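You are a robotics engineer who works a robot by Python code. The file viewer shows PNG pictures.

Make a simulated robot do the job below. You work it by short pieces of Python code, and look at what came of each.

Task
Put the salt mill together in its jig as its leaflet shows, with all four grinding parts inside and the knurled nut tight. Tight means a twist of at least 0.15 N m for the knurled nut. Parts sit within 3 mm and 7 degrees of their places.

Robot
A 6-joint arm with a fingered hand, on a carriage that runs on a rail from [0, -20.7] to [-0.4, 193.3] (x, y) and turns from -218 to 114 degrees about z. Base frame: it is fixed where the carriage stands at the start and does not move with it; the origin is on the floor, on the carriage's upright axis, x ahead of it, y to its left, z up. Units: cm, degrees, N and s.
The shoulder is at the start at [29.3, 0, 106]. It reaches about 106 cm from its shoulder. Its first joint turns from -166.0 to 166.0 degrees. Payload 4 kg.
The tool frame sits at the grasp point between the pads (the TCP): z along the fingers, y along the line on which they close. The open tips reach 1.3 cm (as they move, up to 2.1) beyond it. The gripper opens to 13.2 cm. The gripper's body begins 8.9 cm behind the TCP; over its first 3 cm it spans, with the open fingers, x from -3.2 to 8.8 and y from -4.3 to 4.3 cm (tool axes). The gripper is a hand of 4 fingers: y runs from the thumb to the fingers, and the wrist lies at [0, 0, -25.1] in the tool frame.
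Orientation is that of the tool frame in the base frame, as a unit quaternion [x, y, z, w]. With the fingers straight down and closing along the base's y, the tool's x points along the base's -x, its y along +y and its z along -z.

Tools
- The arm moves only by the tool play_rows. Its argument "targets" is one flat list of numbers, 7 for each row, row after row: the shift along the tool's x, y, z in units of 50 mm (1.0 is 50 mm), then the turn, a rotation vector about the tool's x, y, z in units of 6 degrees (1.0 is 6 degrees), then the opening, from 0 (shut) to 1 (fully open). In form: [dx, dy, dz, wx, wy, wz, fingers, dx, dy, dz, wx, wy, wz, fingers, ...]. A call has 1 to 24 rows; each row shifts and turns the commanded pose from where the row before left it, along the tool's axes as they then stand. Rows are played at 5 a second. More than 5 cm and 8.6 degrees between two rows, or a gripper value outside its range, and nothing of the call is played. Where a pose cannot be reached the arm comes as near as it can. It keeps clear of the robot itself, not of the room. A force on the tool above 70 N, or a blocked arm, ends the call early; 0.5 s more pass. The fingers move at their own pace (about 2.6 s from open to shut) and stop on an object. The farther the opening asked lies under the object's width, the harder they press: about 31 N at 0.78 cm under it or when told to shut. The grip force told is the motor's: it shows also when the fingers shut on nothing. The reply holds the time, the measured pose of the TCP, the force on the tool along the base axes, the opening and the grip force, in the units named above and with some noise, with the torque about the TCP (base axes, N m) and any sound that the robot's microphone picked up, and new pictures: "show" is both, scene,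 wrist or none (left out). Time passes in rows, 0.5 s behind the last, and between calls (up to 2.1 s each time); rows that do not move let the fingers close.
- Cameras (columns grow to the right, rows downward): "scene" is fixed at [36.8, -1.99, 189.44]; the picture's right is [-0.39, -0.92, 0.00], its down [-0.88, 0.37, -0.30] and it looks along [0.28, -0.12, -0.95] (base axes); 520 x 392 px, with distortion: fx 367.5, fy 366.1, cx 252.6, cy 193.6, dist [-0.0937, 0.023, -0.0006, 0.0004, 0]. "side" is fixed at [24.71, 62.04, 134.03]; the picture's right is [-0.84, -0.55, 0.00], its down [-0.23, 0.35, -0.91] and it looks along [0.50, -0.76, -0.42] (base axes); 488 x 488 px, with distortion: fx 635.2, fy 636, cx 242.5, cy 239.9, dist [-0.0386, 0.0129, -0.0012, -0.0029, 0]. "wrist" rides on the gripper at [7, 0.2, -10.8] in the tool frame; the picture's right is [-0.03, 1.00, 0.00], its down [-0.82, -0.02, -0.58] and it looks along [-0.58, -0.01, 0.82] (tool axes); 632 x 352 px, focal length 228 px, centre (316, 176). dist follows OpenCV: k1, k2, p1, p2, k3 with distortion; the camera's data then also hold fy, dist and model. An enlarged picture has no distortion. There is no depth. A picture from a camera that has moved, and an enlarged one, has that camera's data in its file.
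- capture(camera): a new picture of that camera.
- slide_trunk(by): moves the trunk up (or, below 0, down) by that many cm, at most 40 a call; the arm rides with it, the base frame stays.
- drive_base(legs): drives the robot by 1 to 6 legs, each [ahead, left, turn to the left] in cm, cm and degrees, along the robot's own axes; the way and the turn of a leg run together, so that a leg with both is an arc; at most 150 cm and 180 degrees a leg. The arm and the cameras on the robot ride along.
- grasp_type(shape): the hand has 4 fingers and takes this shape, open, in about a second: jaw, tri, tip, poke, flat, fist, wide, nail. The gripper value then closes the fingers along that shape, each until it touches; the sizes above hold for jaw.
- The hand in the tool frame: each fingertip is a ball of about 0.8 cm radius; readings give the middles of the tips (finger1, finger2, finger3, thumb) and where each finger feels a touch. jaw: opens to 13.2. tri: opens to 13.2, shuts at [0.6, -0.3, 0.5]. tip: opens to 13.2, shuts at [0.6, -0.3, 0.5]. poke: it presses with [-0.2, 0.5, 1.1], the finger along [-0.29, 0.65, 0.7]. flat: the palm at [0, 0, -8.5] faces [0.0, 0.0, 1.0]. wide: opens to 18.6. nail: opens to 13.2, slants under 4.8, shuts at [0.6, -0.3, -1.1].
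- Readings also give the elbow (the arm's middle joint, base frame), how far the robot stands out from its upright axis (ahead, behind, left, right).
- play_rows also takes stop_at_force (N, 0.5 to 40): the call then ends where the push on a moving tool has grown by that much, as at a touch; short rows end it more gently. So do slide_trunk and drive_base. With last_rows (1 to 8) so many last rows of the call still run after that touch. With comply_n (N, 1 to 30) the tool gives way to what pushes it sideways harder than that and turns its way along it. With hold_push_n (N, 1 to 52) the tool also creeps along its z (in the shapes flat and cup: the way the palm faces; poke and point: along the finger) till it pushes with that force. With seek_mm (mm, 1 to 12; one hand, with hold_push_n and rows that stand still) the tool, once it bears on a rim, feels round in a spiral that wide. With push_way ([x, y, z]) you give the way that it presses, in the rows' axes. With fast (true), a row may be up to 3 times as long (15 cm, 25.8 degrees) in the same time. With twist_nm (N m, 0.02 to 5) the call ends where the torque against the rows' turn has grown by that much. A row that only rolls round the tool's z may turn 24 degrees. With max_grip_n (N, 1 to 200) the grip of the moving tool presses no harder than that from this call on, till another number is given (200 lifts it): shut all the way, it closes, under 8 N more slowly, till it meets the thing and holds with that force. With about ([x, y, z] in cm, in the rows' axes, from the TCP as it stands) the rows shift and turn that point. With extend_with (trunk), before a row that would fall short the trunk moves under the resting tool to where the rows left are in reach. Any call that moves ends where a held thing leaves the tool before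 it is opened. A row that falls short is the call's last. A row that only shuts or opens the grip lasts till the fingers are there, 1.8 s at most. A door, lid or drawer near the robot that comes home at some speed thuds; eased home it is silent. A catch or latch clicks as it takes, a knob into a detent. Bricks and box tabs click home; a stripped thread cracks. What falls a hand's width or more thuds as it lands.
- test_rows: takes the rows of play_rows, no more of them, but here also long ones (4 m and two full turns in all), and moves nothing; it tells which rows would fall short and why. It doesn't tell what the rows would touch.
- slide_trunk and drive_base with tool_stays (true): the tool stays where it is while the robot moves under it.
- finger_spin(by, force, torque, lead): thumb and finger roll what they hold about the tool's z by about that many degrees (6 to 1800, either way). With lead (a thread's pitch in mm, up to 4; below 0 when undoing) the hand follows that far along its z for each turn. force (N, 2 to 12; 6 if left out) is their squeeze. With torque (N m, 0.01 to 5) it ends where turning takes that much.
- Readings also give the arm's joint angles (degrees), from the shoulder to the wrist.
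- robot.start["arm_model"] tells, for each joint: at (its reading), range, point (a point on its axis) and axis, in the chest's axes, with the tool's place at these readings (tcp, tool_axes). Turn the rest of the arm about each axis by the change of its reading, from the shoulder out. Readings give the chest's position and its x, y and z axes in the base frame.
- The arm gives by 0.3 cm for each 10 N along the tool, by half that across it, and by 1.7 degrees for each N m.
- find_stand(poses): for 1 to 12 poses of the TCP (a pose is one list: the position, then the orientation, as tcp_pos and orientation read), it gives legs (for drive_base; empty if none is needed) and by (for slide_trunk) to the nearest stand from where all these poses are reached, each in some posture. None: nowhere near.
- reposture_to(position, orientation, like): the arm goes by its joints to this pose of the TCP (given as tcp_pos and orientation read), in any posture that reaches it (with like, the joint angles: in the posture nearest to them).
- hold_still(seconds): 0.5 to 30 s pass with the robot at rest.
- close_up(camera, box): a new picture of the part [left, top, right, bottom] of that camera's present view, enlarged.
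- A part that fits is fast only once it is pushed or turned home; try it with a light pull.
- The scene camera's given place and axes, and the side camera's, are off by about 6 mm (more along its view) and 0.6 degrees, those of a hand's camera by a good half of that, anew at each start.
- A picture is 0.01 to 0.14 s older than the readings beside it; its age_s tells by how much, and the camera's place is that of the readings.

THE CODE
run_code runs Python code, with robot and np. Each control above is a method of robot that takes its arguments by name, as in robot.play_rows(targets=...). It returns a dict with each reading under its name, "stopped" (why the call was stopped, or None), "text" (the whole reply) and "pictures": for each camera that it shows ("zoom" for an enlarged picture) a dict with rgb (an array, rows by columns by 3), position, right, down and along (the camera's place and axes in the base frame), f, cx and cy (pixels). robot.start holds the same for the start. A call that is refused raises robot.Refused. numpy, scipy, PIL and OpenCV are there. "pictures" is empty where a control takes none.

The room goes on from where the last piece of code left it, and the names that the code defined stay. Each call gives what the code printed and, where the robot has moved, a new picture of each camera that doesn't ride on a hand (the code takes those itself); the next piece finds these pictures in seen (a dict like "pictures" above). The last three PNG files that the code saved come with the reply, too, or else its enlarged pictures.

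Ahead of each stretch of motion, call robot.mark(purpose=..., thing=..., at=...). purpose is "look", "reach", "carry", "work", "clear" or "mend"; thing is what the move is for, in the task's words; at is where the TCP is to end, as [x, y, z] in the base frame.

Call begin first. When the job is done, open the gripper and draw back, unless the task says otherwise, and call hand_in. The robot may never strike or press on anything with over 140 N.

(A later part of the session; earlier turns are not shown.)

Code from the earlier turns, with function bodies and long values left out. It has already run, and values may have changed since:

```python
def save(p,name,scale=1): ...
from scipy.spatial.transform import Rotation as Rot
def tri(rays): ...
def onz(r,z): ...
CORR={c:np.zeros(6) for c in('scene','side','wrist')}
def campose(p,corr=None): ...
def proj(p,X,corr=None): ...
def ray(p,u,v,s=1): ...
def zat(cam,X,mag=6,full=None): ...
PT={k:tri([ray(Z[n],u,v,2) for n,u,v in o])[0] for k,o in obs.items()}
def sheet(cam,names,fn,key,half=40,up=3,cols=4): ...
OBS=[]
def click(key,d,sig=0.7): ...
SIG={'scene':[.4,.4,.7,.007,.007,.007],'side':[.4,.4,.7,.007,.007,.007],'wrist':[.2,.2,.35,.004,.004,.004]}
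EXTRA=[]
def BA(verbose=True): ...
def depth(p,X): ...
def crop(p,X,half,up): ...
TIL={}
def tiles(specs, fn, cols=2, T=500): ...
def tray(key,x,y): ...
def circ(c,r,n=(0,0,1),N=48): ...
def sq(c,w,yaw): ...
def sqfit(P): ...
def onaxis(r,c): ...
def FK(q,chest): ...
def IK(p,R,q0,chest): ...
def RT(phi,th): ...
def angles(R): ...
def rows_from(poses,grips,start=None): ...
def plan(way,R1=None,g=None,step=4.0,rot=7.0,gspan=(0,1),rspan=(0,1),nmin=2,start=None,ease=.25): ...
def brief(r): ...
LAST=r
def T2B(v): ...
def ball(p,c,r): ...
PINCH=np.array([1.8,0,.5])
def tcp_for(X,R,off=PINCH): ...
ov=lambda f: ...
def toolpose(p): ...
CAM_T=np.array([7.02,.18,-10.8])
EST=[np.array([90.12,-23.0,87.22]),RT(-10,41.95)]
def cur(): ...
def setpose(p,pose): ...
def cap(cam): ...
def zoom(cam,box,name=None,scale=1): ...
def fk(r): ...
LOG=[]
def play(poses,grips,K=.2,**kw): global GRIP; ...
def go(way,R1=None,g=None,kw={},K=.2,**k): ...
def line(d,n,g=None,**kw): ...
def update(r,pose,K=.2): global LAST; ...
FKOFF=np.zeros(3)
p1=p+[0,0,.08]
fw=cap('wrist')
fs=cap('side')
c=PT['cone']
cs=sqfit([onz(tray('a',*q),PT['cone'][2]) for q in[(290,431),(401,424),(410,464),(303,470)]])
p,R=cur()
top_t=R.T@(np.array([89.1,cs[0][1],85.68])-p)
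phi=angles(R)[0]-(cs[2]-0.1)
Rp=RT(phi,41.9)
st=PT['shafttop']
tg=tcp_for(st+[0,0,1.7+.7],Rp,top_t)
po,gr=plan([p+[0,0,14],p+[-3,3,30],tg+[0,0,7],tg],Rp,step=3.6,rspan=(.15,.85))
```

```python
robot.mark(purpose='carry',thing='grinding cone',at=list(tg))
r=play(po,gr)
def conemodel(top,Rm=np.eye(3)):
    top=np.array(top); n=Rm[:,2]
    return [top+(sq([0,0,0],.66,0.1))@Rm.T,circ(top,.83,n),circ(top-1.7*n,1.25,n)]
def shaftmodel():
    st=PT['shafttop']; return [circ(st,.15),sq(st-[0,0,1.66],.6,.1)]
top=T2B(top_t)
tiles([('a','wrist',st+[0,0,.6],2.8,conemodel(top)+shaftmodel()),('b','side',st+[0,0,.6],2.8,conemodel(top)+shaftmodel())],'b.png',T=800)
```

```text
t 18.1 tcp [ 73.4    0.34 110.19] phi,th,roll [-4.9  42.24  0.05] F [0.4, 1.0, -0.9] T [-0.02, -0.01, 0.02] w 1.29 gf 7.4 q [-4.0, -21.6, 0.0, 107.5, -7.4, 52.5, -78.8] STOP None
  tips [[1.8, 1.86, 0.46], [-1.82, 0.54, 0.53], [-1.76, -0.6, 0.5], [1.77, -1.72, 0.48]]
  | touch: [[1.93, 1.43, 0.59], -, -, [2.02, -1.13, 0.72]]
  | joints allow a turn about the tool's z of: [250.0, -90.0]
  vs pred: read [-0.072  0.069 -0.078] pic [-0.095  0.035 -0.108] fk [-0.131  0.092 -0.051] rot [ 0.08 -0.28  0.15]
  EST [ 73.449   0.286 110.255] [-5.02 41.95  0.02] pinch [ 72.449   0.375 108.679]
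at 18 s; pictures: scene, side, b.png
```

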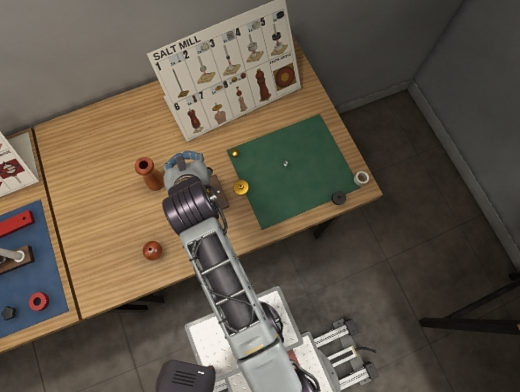

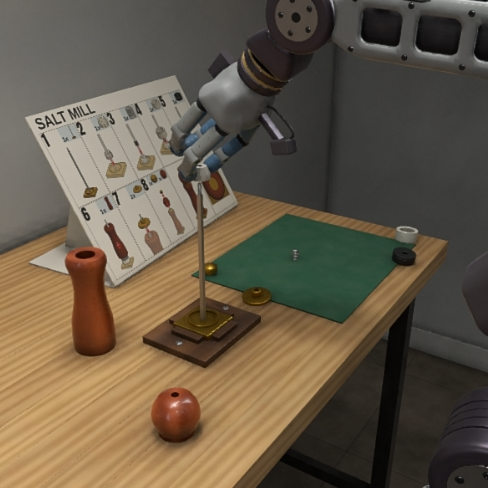

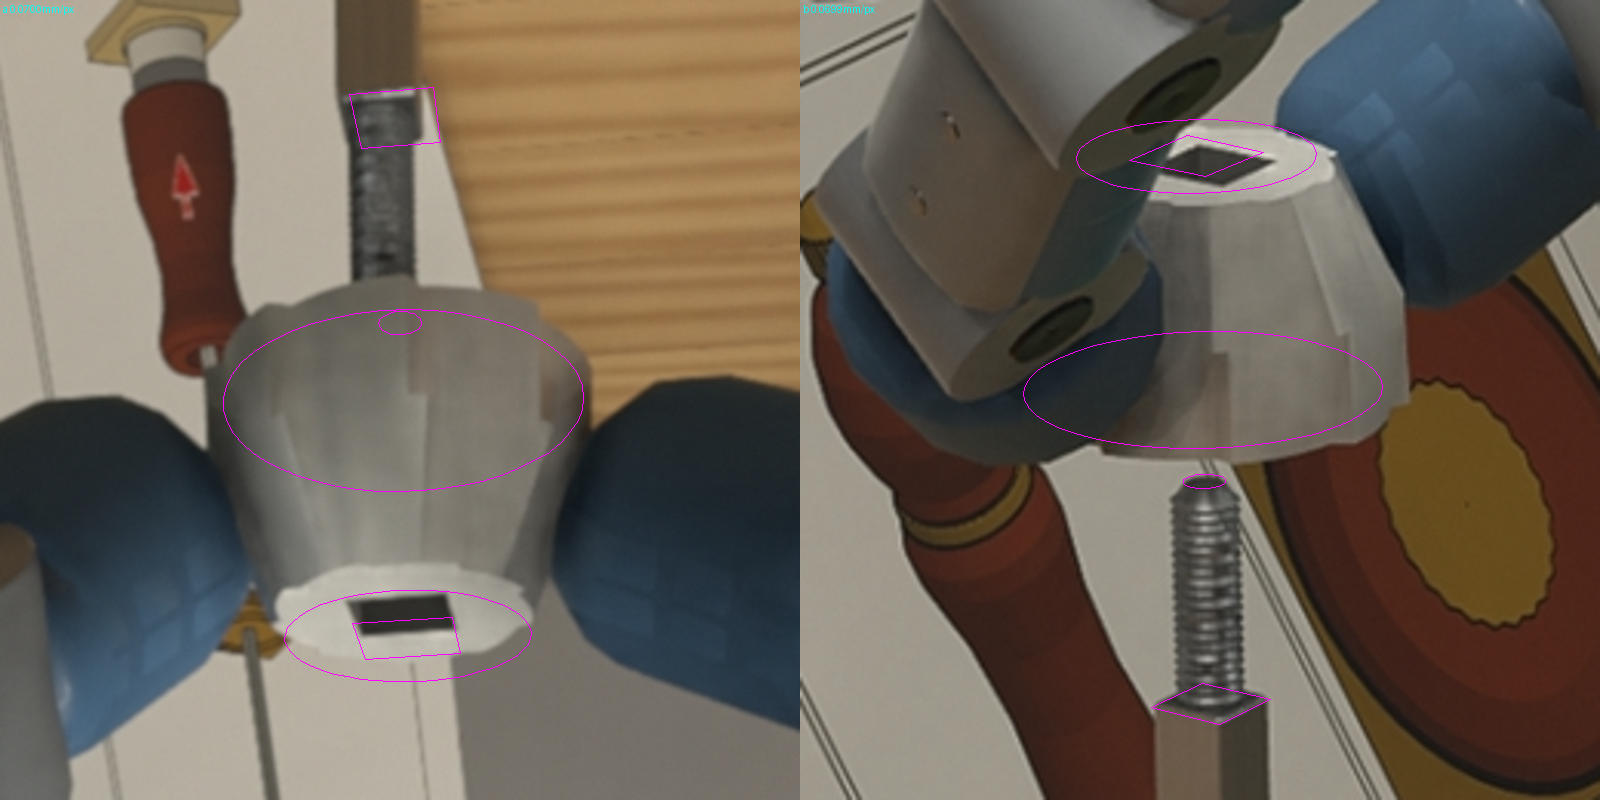

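```python
def wshift(key,xy,X):
    # shift of the wrist camera, across its ray, that puts the known point X on its pixel
    o,d=tray(key,*xy); v=np.array(X)-o; return v-(v@d)*d
def rel(wxy,sxy,wref,Xref,kw='a',ks='b'):
    s=wshift(kw,wref,Xref); o,d=tray(kw,*wxy); X,e=tri([(o+s,d),tray(ks,*sxy)]); print('wrist shift',s,'point',X,e,'off shaft',X-PT['shafttop']); return X
SH=PT['shafttop']-[0,0,1.66]
X=rel((402,614),(1215,166),(380.5,117.5),SH)
```

```text
wrist shift [0.019 0.114 0.008] point [ 72.117   0.529 109.202] [0.032, 0.032] off shaft [-0.267  0.117  2.355]
at 18 s; pictures: none, as the robot has not moved
```

```python
EST[0]=EST[0]+[-.08,.09,-.04]
p,R=cur(); top_t=R.T@(X-p); print(top_t)
d=np.array([.267,-.117,0]); R2=RT(-5.05,41.95)
po=[(p+d*.7+[0,0,-.05],R),(p+d+[0,0,-.2],R),(p+d+[0,0,-.4],R)]+[(p+d+[0,0,-.4-.25*i],R) for i in range(1,7)]
robot.mark(purpose='carry',thing='grinding cone',at=list(po[-1][0]))
r=play(po,[0]*len(po),K=.5,stop_at_force=2.0)
top=T2B(top_t)
tiles([('a','wrist',st+[0,0,-1],2.8,conemodel(top)+shaftmodel()),('b','side',st+[0,0,-1],2.8,conemodel(top)+shaftmodel())],'b.png',T=800)
```

```text
[ 1.615  0.042 -0.09 ]
t 20.4 tcp [ 73.49   0.09 108.27] phi,th,roll [-4.75 42.24  0.11] F [-0.8, -0.3, -0.1] T [-0.04, 0.01, -0.01] w 1.28 gf 7.4 q [-3.5, -21.7, 0.0, 110.5, -7.3, 49.6, -79.0] STOP None
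  tips [[1.8, 1.86, 0.46], [-1.82, 0.54, 0.53], [-1.76, -0.6, 0.5], [1.78, -1.56, 0.48]]
  | touch: [[1.97, 1.49, 0.58], -, -, [1.95, -1.04, 0.72]]
  | joints allow a turn about the tool's z of: [250.0, -90.0]
  vs pred: read [-0.146 -0.169 -0.045] pic [-0.198 -0.118  0.008] fk [-0.075 -0.115 -0.021] rot [ 0.04 -0.22  0.18]
  EST [ 73.582   0.195 108.303] [-4.93 42.07  0.05] pinch [ 72.585   0.283 106.726]
at 20 s; pictures: scene, side, b.png
```

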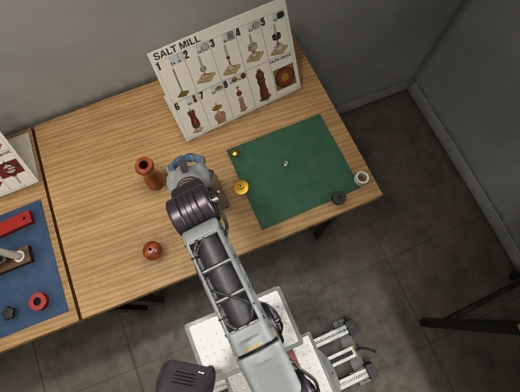

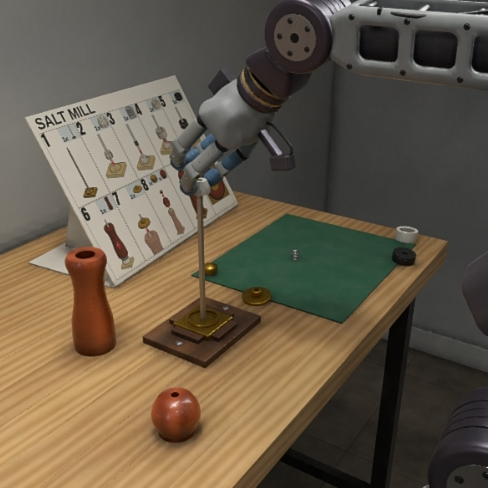

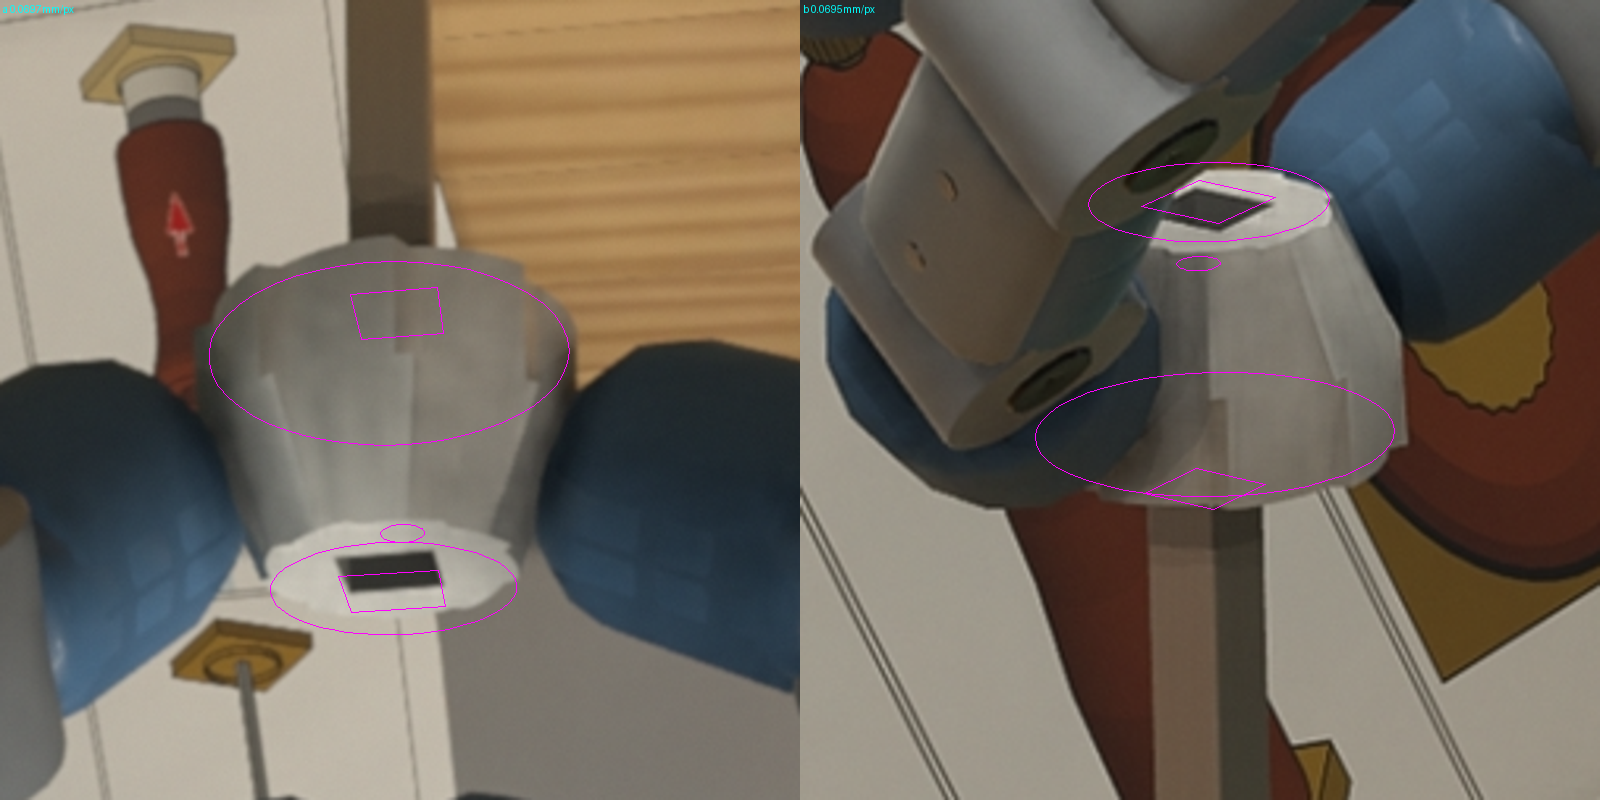

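```python
p,R=cur(); d=np.array([.04,.055,0])
po=[(p+d+[0,0,-.05],R)]+[(p+d+[0,0,-.05-.12*i],R) for i in range(1,6)]+[(p+d+[0,0,-.65-.3*i],R) for i in range(1,6)]
robot.mark(purpose='carry',thing='grinding cone',at=list(po[-1][0]))
r=play(po,[0]*len(po),K=.5,stop_at_force=2.5)
top=T2B(top_t)
tiles([('a','wrist',top+[0,0,-1],2.8,conemodel(top)+shaftmodel()),('b','side',top+[0,0,-1],2.8,conemodel(top)+shaftmodel())],'b.png',T=800)
```

```text
t 23.0 tcp [ 73.7    0.19 106.15] phi,th,roll [-4.75 42.24  0.11] F [-0.7, 1.2, -0.2] T [0.05, -0.01, 0.01] w 1.28 gf 6.7 q [-3.4, -21.8, 0.0, 113.8, -7.6, 46.4, -78.4] STOP None
  tips [[1.8, 1.86, 0.46], [-1.82, 0.54, 0.53], [-1.76, -0.6, 0.5], [1.78, -1.56, 0.48]]
  | touch: [[2.06, 1.41, 0.65], -, -, [1.94, -1.07, 0.69]]
  | joints allow a turn about the tool's z of: [250.0, -90.0]
  vs pred: read [ 0.078 -0.06  -0.003] pic [ 0.004 -0.109 -0.015] fk [ 0.084 -0.146  0.024] rot [ 0.09 -0.1   0.  ]
  EST [ 73.658   0.19  106.159] [-4.93 42.11  0.1 ] pinch [ 72.662   0.279 104.581]
at 23 s; pictures: scene, side, b.png
```

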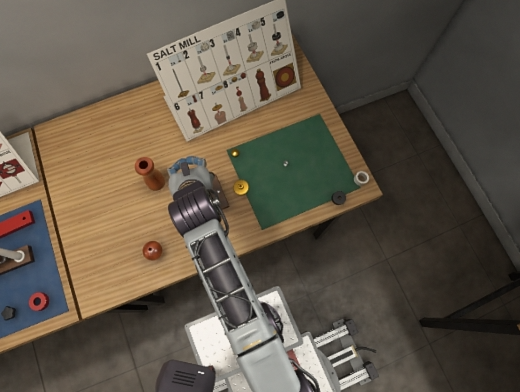

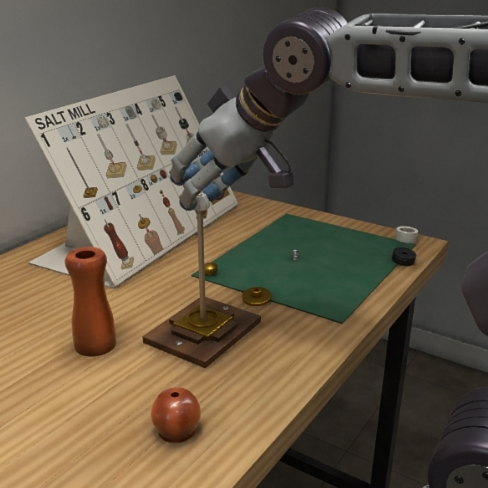

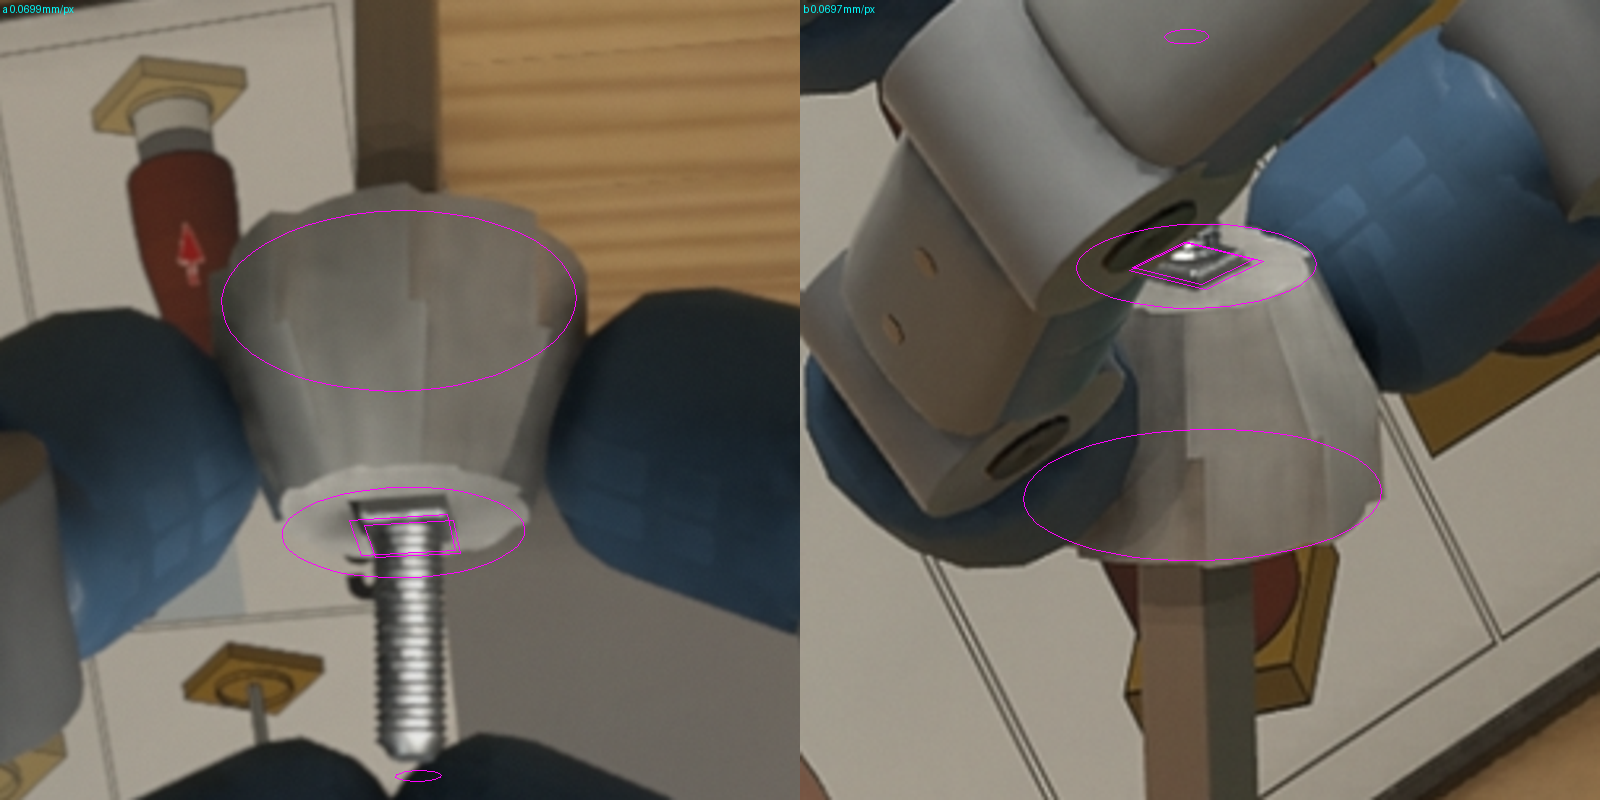

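```python
p,R=cur(); tg=p+[-.02,.05,-16.7]
robot.mark(purpose='carry',thing='grinding cone',at=list(tg))
r=go([tg],step=1.2,K=.5,kw=dict(stop_at_force=5.0))
top=T2B(top_t)
save(cap('wrist'),'a.png',2)
tiles([('a','wrist',top+[0,0,-1],3.5,conemodel(top)),('b','side',top+[0,0,-1],3.5,conemodel(top))],'b.png',T=800)
```

```text
t 30.1 tcp [73.64  0.28 89.55] phi,th,roll [-4.75 42.24  0.11] F [0.3, -0.6, -0.5] T [-0.05, -0.01, 0.0] w 1.23 gf 6.5 q [-3.8, -18.0, 0.0, 136.9, -16.8, 20.1, -67.6] STOP None
  tips [[1.81, 1.77, 0.42], [-1.82, 0.54, 0.53], [-1.76, -0.6, 0.5], [1.78, -1.56, 0.48]]
  | touch: [[1.91, 1.26, 0.55], -, -, [1.95, -1.09, 0.7]]
  | joints allow a turn about the tool's z of: [240.0, -100.0]
  vs pred: read [0.002 0.04  0.091] pic [-0.038 -0.073  0.177] fk [-0.074  0.061  0.06 ] rot [ 0.05 -0.04  0.06]
  EST [73.613  0.26  89.501] [-4.9  42.13  0.13] pinch [72.617  0.349 87.922]
at 30 s; pictures: scene, side, a.png, b.png
```

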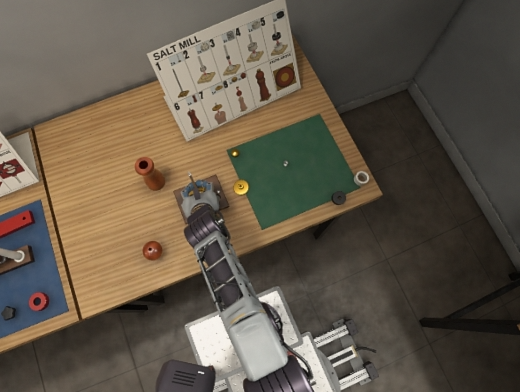

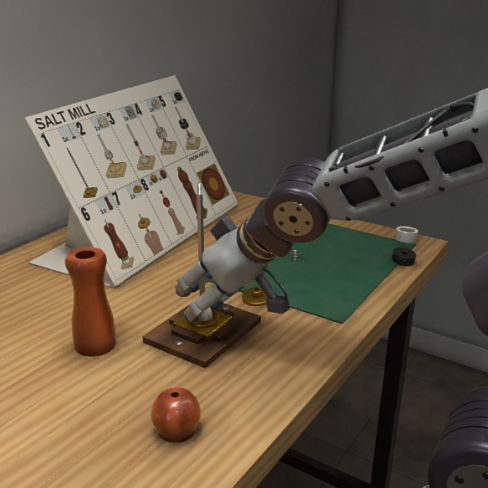

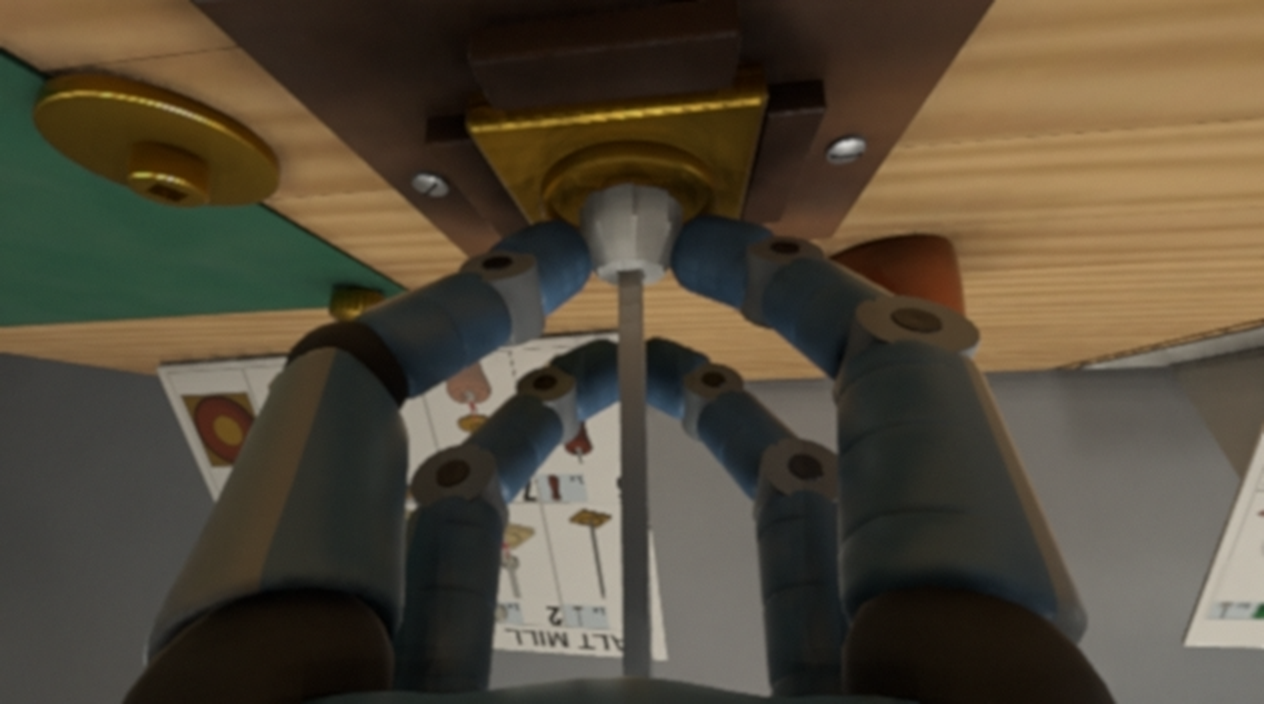

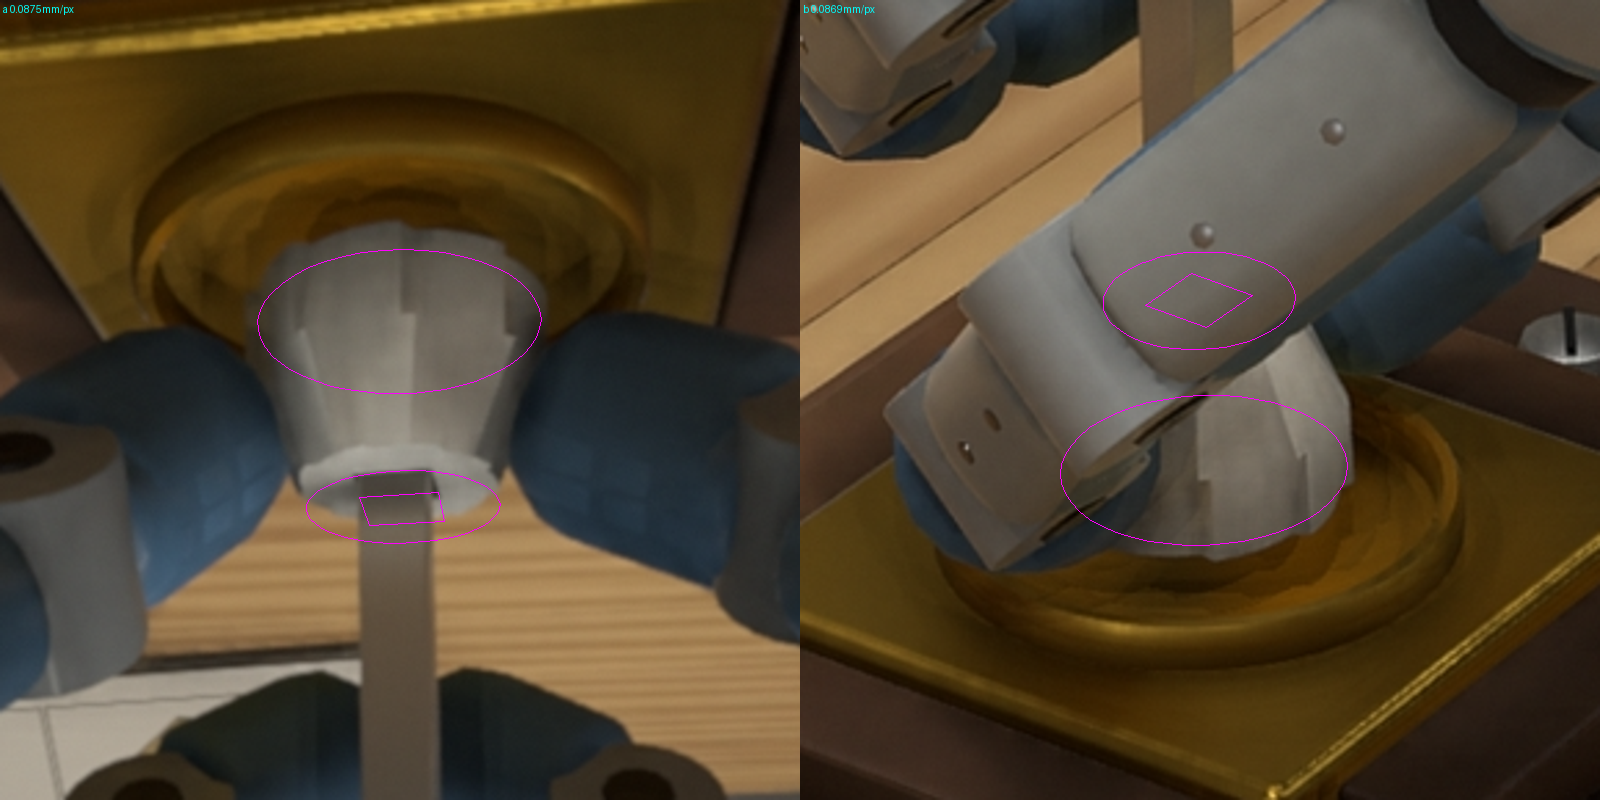

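```python
sheet('wrist',['screwL','screwR','plate'],'c.png','w3',half=100,up=2,cols=3)
```

```text
at 30 s; pictures: c.png
```

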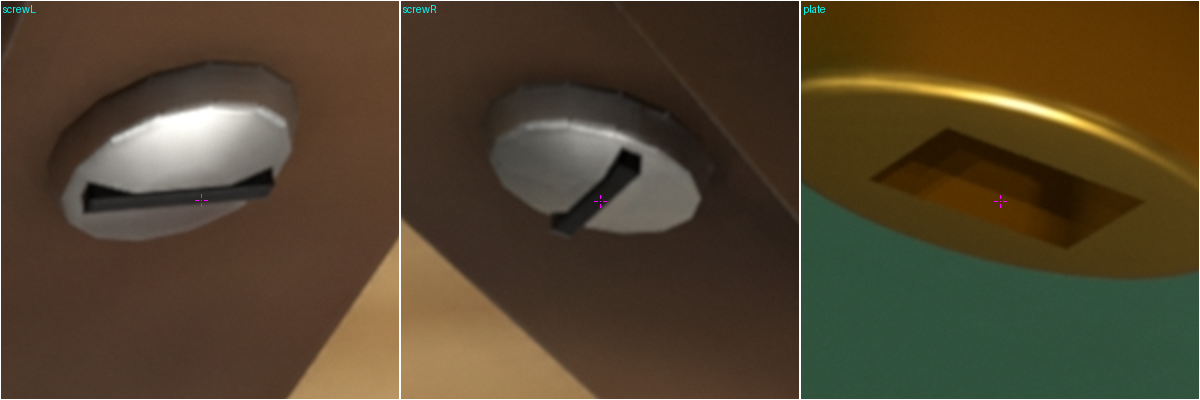

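```python
click('w3',{'screwL':(178,197),'screwR':(597,194),'plate':(1007,189)},sig=1.5)
BA()
st=PT['shafttop'];SH=st-[0,0,1.66]
sp_t=tri([tray('ss',255,210),tray('sd',755,130)])[0]; sp_b=tri([tray('ss',230,315),tray('sd',748,358)])[0]; print(sp_t,sp_b)
PINCH=np.array([1.8,0.03,.55])
p,R=cur()
robot.mark(purpose='clear',thing='grinding cone',at=list(p+[-6,0,2]))
r=play([(p,R)],[.26])
Rs_=RT(-15,42); tg=tcp_for([sp_t[0],sp_t[1],85.45],Rs_)
po,gr=plan([p+[-11,.9,2],p+[-10,-6,5],tg+[-5,1,6],tg+[0,0,3],tg],Rs_,step=3.2,rspan=(.25,.85))
print(np.array([a+b@PINCH for a,b in po]).round(1).tolist())
print(robot.test_rows(targets=rows_from(po,gr))['text'])
tiles([('a','wrist',top+[0,0,-1],3.5),('b','side',top+[0,0,-1],3.5)],'b.png',T=600)
```

```text
cost 9.15984883948833 144 90
scene [ 0.03  -0.139 -0.539] [ 0.263 -0.275 -0.003]
side [-0.084 -0.248 -0.363] [ 0.106 -0.186 -0.203]
wrist [-0.009  0.15   0.505] [ 0.328 -0.139  0.076]
body [83.13  11.351 98.088] [0.173 0.197 0.146]
cone [ 89.122 -23.114  85.719] [0.159 0.193 0.157]
holder [ 56.543 -37.775  85.867] [0.149 0.187 0.167]
jigBL [77.868  7.369 85.21 ] [0.175 0.197 0.16 ]
jigBR [77.889 -6.568 85.206] [0.166 0.193 0.161]
jigFL [67.018  7.301 85.204] [0.167 0.195 0.16 ]
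jigFR [67.021 -6.561 85.204] [0.158 0.19  0.16 ]
knob [62.707 18.578 89.083] [0.173 0.2   0.155]
matBL [ 84.69  -12.437  84.275] [0.167 0.19  0.158]
matBR [ 85.096 -45.402  84.284] [0.157 0.2   0.161]
matFL [ 56.728 -12.816  84.274] [0.157 0.187 0.16 ]
matFR [ 57.119 -45.74   84.277] [0.145 0.191 0.162]
plate [ 71.321 -11.939  85.763] [0.156 0.189 0.158]
screwL [72.501  5.969 85.48 ] [0.165 0.192 0.16 ]
screwR [72.483 -5.21  85.481] [0.159 0.189 0.159]
shafttop [ 72.467   0.373 106.9  ] [0.154 0.188 0.135]
[]
[ 73.137 -27.715  85.613] [ 73.116 -27.689  84.414]
t 31.6 tcp [73.62  0.29 89.56] phi,th,roll [-4.75 42.24  0.11] F [0.1, 0.7, 0.0] T [-0.03, 0.01, 0.02] w 3.49 gf 0.0 q [-3.8, -18.1, 0.0, 136.9, -16.8, 20.1, -67.7] STOP None
  tips [[1.7, 2.75, 0.46], [-1.83, 2.47, 0.5], [-1.87, -2.51, 0.5], [1.79, -2.47, 0.45]]
  | mean force: [0.06, 0.06, -0.16]
  | joints allow a turn about the tool's z of: [240.0, -100.0]
  vs pred: read [0.007 0.03  0.059] pic [-0.034 -0.083  0.15 ] fk [-0.073  0.04   0.093] rot [-0.01 -0.08  0.07]
  EST [73.603  0.264 89.519] [-4.89 42.15  0.13] pinch [72.644  0.38  87.903]
[[71.9, 0.4, 88.0], [70.4, 0.4, 88.4], [68.1, -0.1, 89.0], [65.9, -2.0, 89.9], [65.1, -5.0, 90.5], [65.1, -8.1, 90.9], [65.5, -11.2, 91.0], [66.3, -14.2, 90.9], [67.2, -17.2, 90.7], [68.3, -20.1, 90.3], [69.6, -22.9, 89.7], [71.1, -25.5, 88.7], [72.4, -27.1, 87.4], [73.1, -27.7, 86.1], [73.2, -27.7, 85.4]]
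every row is in reach
fingertips at the last pose, as now bent (base frame): [[73.8, -25.1, 85.5], [76.3, -26.1, 87.9], [75.0, -30.9, 87.9], [72.4, -30.2, 85.5]]
at 32 s; pictures: scene, side, b.png
```

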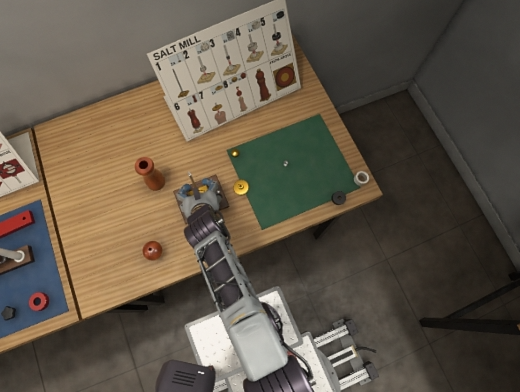

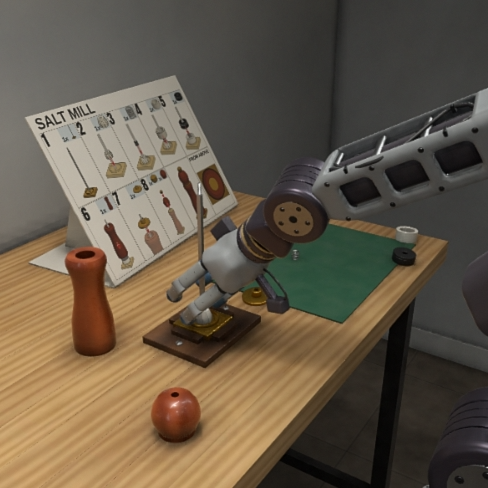

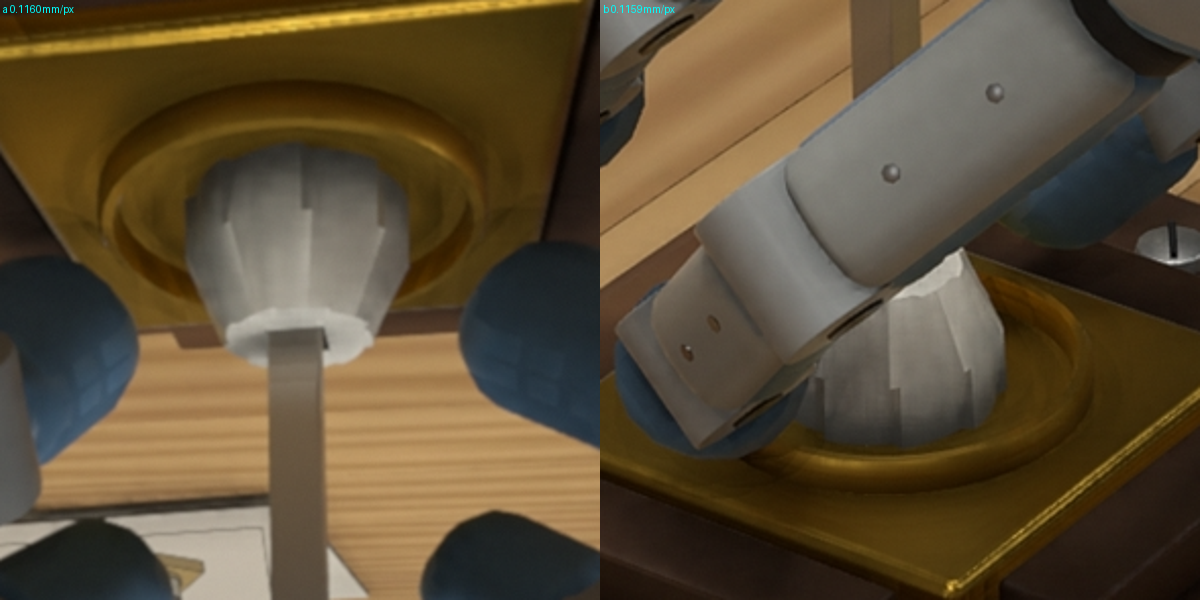

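```python
def jpath(po):
    q=np.array(LAST['joint angles']);out=[]
    for a,b in po:
        q,e=IK(a,b,q,np.array(LAST['chest position']));out.append(q[[0,1,3,4,5,6]].round(0).astype(int).tolist())
    return out
print(jpath(po))
robot.mark(purpose='reach',thing='spring',at=list(tg))
r=play(po,gr,K=.6)
def cyl(top,r,h,n=(0,0,1)):
    n=np.array(n,float);n/=np.linalg.norm(n); return [circ(top,r,n),circ(np.array(top)-h*n,r,n)]
fw=cap('wrist'); fs=cap('side'); tips=[T2B(t) for t in LAST['fingertips']]
ov=lambda f:[ball(f,tips[0],.8),ball(f,tips[3],.8)]
tiles([('a','wrist',sp_t-[0,0,.5],3.2,ov(fw)+cyl(sp_t,.6,1.2)),('b','side',sp_t-[0,0,.5],3.2,ov(fs)+cyl(sp_t,.6,1.2))],'b.png',T=700)
```

```text
[[-4, -19, 138, -17, 21, -68], [-4, -22, 139, -16, 22, -68], [-3, -26, 140, -13, 24, -72], [2, -30, 141, -4, 27, -85], [11, -31, 141, 8, 29, -101], [19, -30, 140, 16, 30, -113], [26, -27, 138, 23, 31, -123], [31, -24, 136, 28, 31, -130], [35, -21, 134, 32, 31, -136], [38, -17, 132, 35, 30, -140], [40, -13, 130, 37, 29, -143], [41, -8, 128, 40, 28, -146], [42, -5, 126, 43, 26, -150], [42, -3, 126, 46, 25, -154], [42, -2, 127, 48, 24, -156]]
t 35.0 tcp [ 74.14 -27.94  86.98] phi,th,roll [-14.89  41.74  -0.35] F [0.1, 0.5, -0.5] T [0.03, 0.01, 0.02] w 3.41 gf 0.1 q [41.5, -2.2, 0.0, 126.7, 46.7, 23.8, -154.9] STOP None
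  tips [[1.8, 2.65, 0.48], [-1.83, 2.47, 0.5], [-1.87, -2.51, 0.5], [1.79, -2.47, 0.45]]
  | joints allow a turn about the tool's z of: [330.0, -20.0]
  vs pred: read [ 0.034  0.035 -0.046] pic [-0.039 -0.206 -0.141] fk [-0.027 -0.06   0.015] rot [-0.29  0.36  0.1 ]
  EST [ 74.098 -28.008  87.014] [-14.94  41.84  -0.23] pinch [ 73.163 -27.734  85.404]
at 35 s; pictures: scene, side, b.png
```

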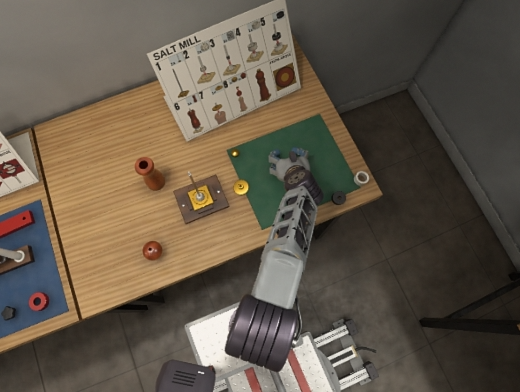

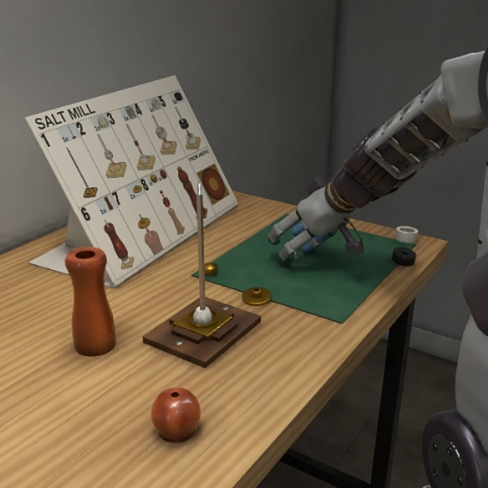

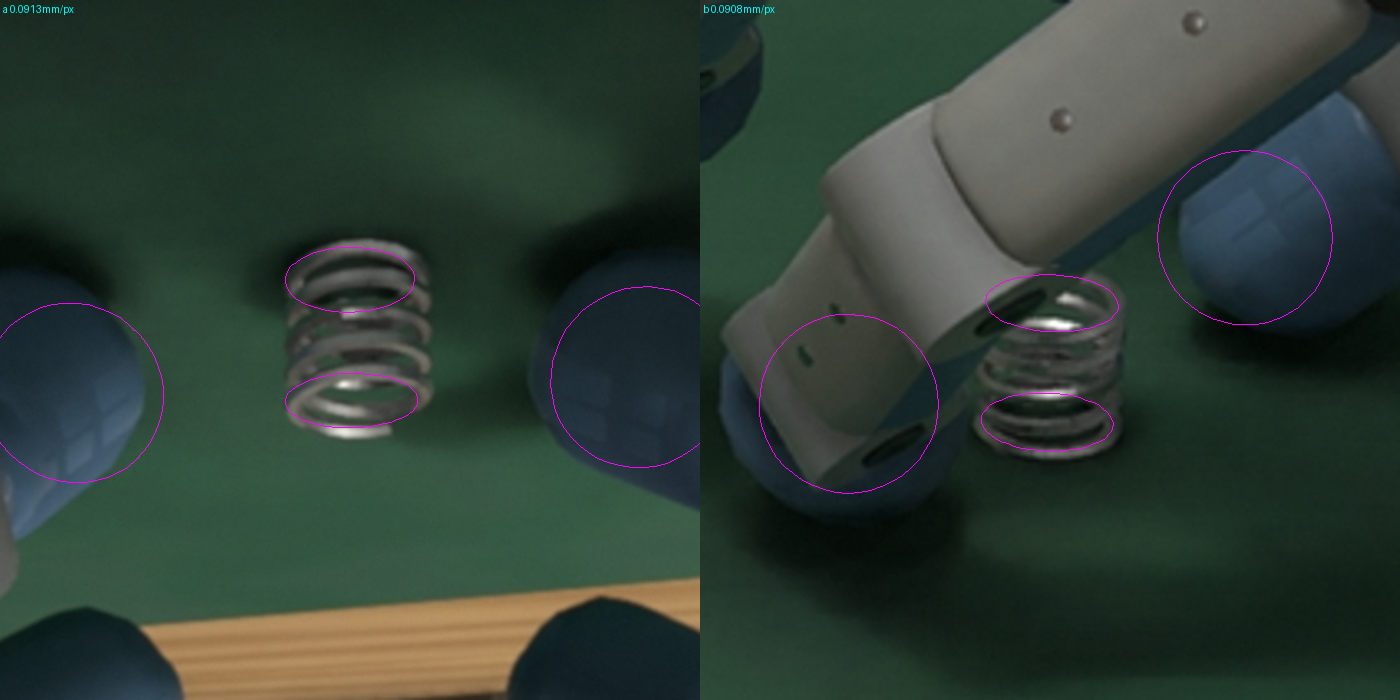

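```python
EXTRA.clear()
import inspect
_old=SIG['wrist']
CAM_T=CAM_T+np.array([0,-.03,0])
for o in OBS:
    if o[2]['cam']=='wrist': setpose(o[2],o[2]['tool'])
SIG['wrist']=[.04,.22,.4,.0045,.0045,.0045]; SIG['wrist'][0]=.04
print(CORR['wrist'])
p,R=cur(); p1=p+R@np.array([0,.2,0])+[0,0,-.09]
robot.mark(purpose='reach',thing='spring',at=list(p1))
r=play([(p+(p1-p)*.7,R),(p1,R)],[.2,.15],K=.6,stop_at_force=3)
p,R=cur()
r=play([(p,R)]*6,[0]*6,K=.3,max_grip_n=5)
tiles([('a','wrist',sp_t-[0,0,.5],2.2),('b','side',sp_t-[0,0,.5],2.2)],'b.png',T=700)
```

```text
[-0.009  0.15   0.505  0.006 -0.002  0.001]
t 36.3 tcp [ 74.12 -27.92  86.87] phi,th,roll [-15.04  41.9   -0.4 ] F [-0.4, 0.0, 0.9] T [-0.02, 0.02, -0.06] w 1.94 gf 0.2 q [41.2, -2.2, 0.0, 126.9, 46.9, 23.5, -154.9] STOP None
  tips [[1.75, 1.59, 0.36], [-1.73, 1.36, 0.43], [-1.73, -1.31, 0.32], [1.89, -1.76, 0.49]]
  | joints allow a turn about the tool's z of: [330.0, -20.0]
  vs pred: read [-0.03  -0.106 -0.053] pic [-0.112 -0.201 -0.052] fk [ 0.016 -0.028  0.008] rot [-0.13  0.08  0.  ]
  EST [ 74.143 -27.856  86.915] [-14.94  41.81  -0.31] pinch [ 73.206 -27.584  85.305]
t 38.0 tcp [ 74.22 -27.8   86.99] phi,th,roll [-15.01  41.78  -0.31] F [-0.3, 0.3, 1.5] T [0.05, 0.04, 0.01] w 0.26 gf 3.0 q [41.2, -2.3, 0.0, 126.9, 46.7, 23.6, -154.7] STOP None
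  tips [[1.77, 1.43, 0.64], [-1.79, 0.59, 0.52], [-1.78, -0.65, 0.47], [1.82, -1.07, 0.64]]
  | mean force: [-0.05, 0.48, 1.05]
  | touch: [[1.83, 0.93, 0.75], -, -, [1.73, -0.46, 0.59]]
  | joints allow a turn about the tool's z of: [330.0, -20.0]
  vs pred: read [0.077 0.056 0.075] pic [-0.088  0.044  0.038] fk [-0.015  0.053  0.072] rot [-0.01  0.06  0.03]
  EST [ 74.143 -27.84   86.935] [-14.93  41.79  -0.32] pinch [ 73.205 -27.569  85.325]
at 38 s; pictures: scene, side, b.png
```

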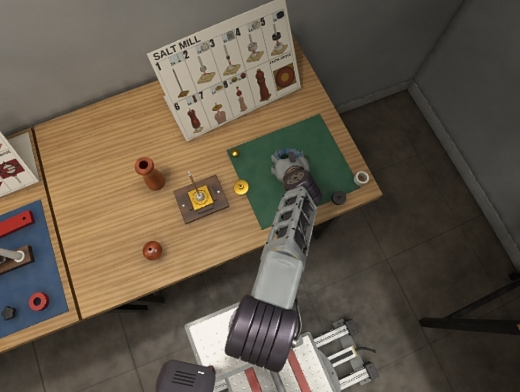

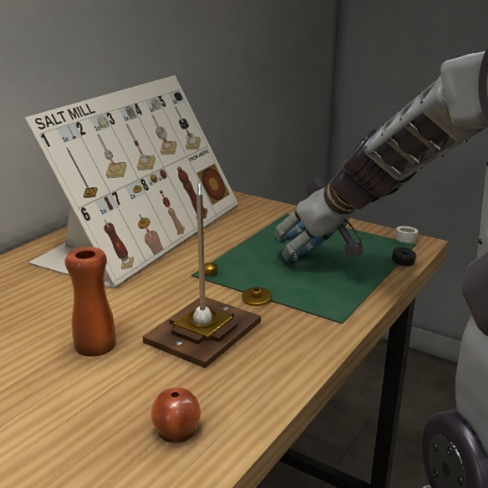

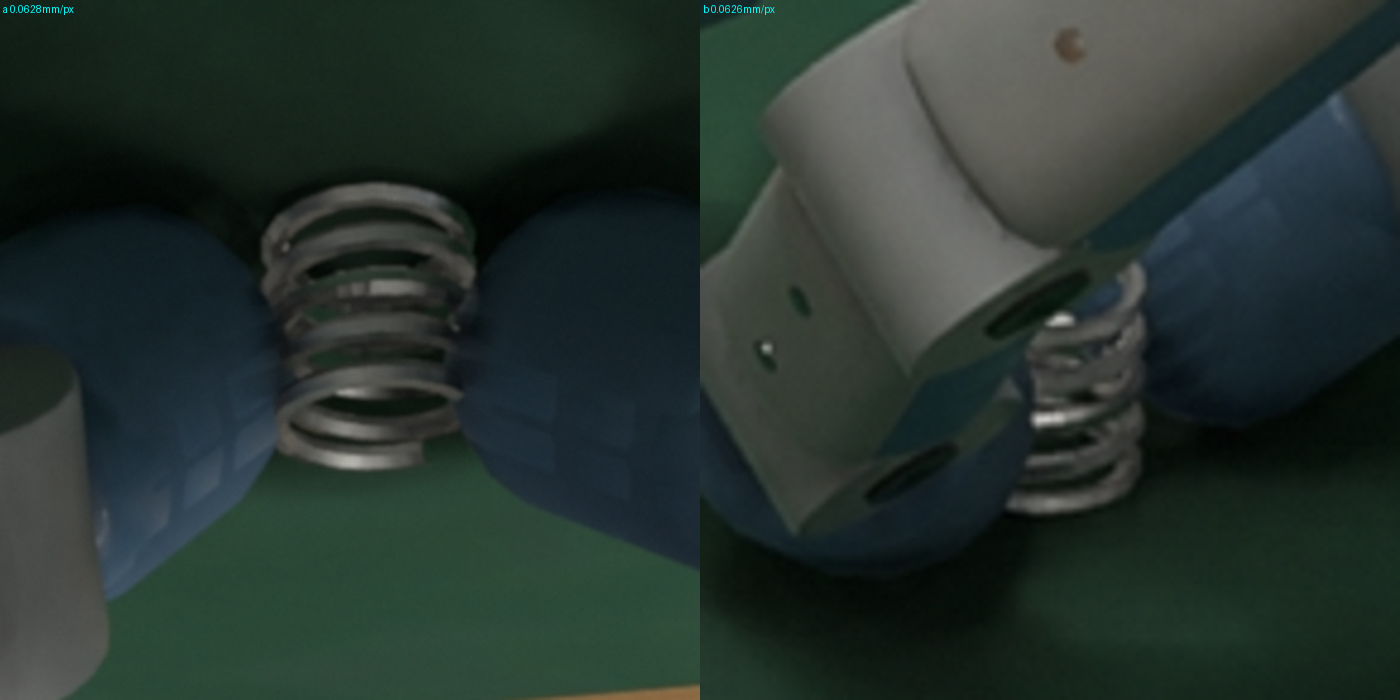

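```python
BA(False); st=PT['shafttop'];SH=st-[0,0,1.66]; print(st,CORR['wrist'],PT['matFL'])
p,R=cur()
def inhand(key,xy,fwd=0.0):
    # point of the wrist ray that lies in the upright plane through the pinch
    o,d=tray(key,*xy); p,R=TIL[key][0]['tool']; f=np.cross(R[:,1],[0,0,1.]); f/=np.linalg.norm(f)
    t=((p+R@PINCH-o)@f+fwd)/(d@f); return R.T@(o+t*d-p)
top_t=inhand('a',(371,412),-.03); bot_t=inhand('a',(368,240),-.03); print(top_t,bot_t,T2B(top_t),T2B(bot_t))
Rp=RT(-5,41.8); tg=tcp_for(st+[0,0,.75],Rp,bot_t)
po,gr=plan([p+[0,0,16],p+[0,4,30],tg+[0,0,7],tg],Rp,step=3.6,rspan=(.15,.85))
print(np.array([a+b@PINCH for a,b in po]).round(1).tolist())
robot.mark(purpose='carry',thing='spring',at=list(tg))
r=play(po,gr,K=.6)
top=T2B(top_t)
tiles([('a','wrist',st+[0,0,.3],2.4,cyl(top,.6,1.2)+shaftmodel()),('b','side',st+[0,0,.3],2.4,cyl(top,.6,1.2)+shaftmodel())],'b.png',T=800)
```

```text
[ 72.467   0.353 106.897] [-0.     0.148  0.507  0.006 -0.002  0.001] [ 56.727 -12.836  84.272]
[1.689 0.009 0.381] [2.473 0.009 1.258] [ 73.171 -27.58   85.526] [ 73.17  -27.587  84.349]
[[73.2, -27.6, 86.1], [73.2, -27.5, 87.7], [73.2, -27.4, 90.1], [73.2, -27.0, 93.3], [73.2, -26.3, 96.8], [73.2, -25.2, 100.1], [73.1, -23.7, 103.3], [73.1, -21.6, 106.1], [73.0, -19.0, 108.5], [72.9, -16.0, 110.4], [72.9, -12.8, 111.7], [72.8, -9.4, 112.4], [72.7, -5.9, 112.5], [72.6, -2.7, 111.9], [72.5, -0.6, 110.7], [72.5, 0.3, 109.4], [72.5, 0.4, 108.6]]
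t 41.9 tcp [ 73.33   0.09 110.27] phi,th,roll [-5.28 41.86  0.3 ] F [0.1, 0.1, -0.4] T [0.02, 0.0, 0.02] w 0.34 gf 3.5 q [-3.5, -21.4, 0.0, 107.2, -7.2, 52.9, -78.9] STOP None
  tips [[1.77, 1.43, 0.64], [-1.79, 0.59, 0.52], [-1.78, -0.65, 0.47], [1.82, -1.07, 0.64]]
  | touch: [[1.87, 0.85, 0.63], -, -, [1.81, -0.52, 0.63]]
  | joints allow a turn about the tool's z of: [250.0, -90.0]
  vs pred: read [-0.137 -0.167  0.037] pic [-0.173 -0.308  0.02 ] fk [-0.096 -0.204 -0.006] rot [ 0.22 -0.07 -0.35]
  EST [ 73.398   0.132 110.238] [-5.21 41.83  0.14] pinch [ 72.43    0.254 108.628]
at 42 s; pictures: scene, side, b.png
```

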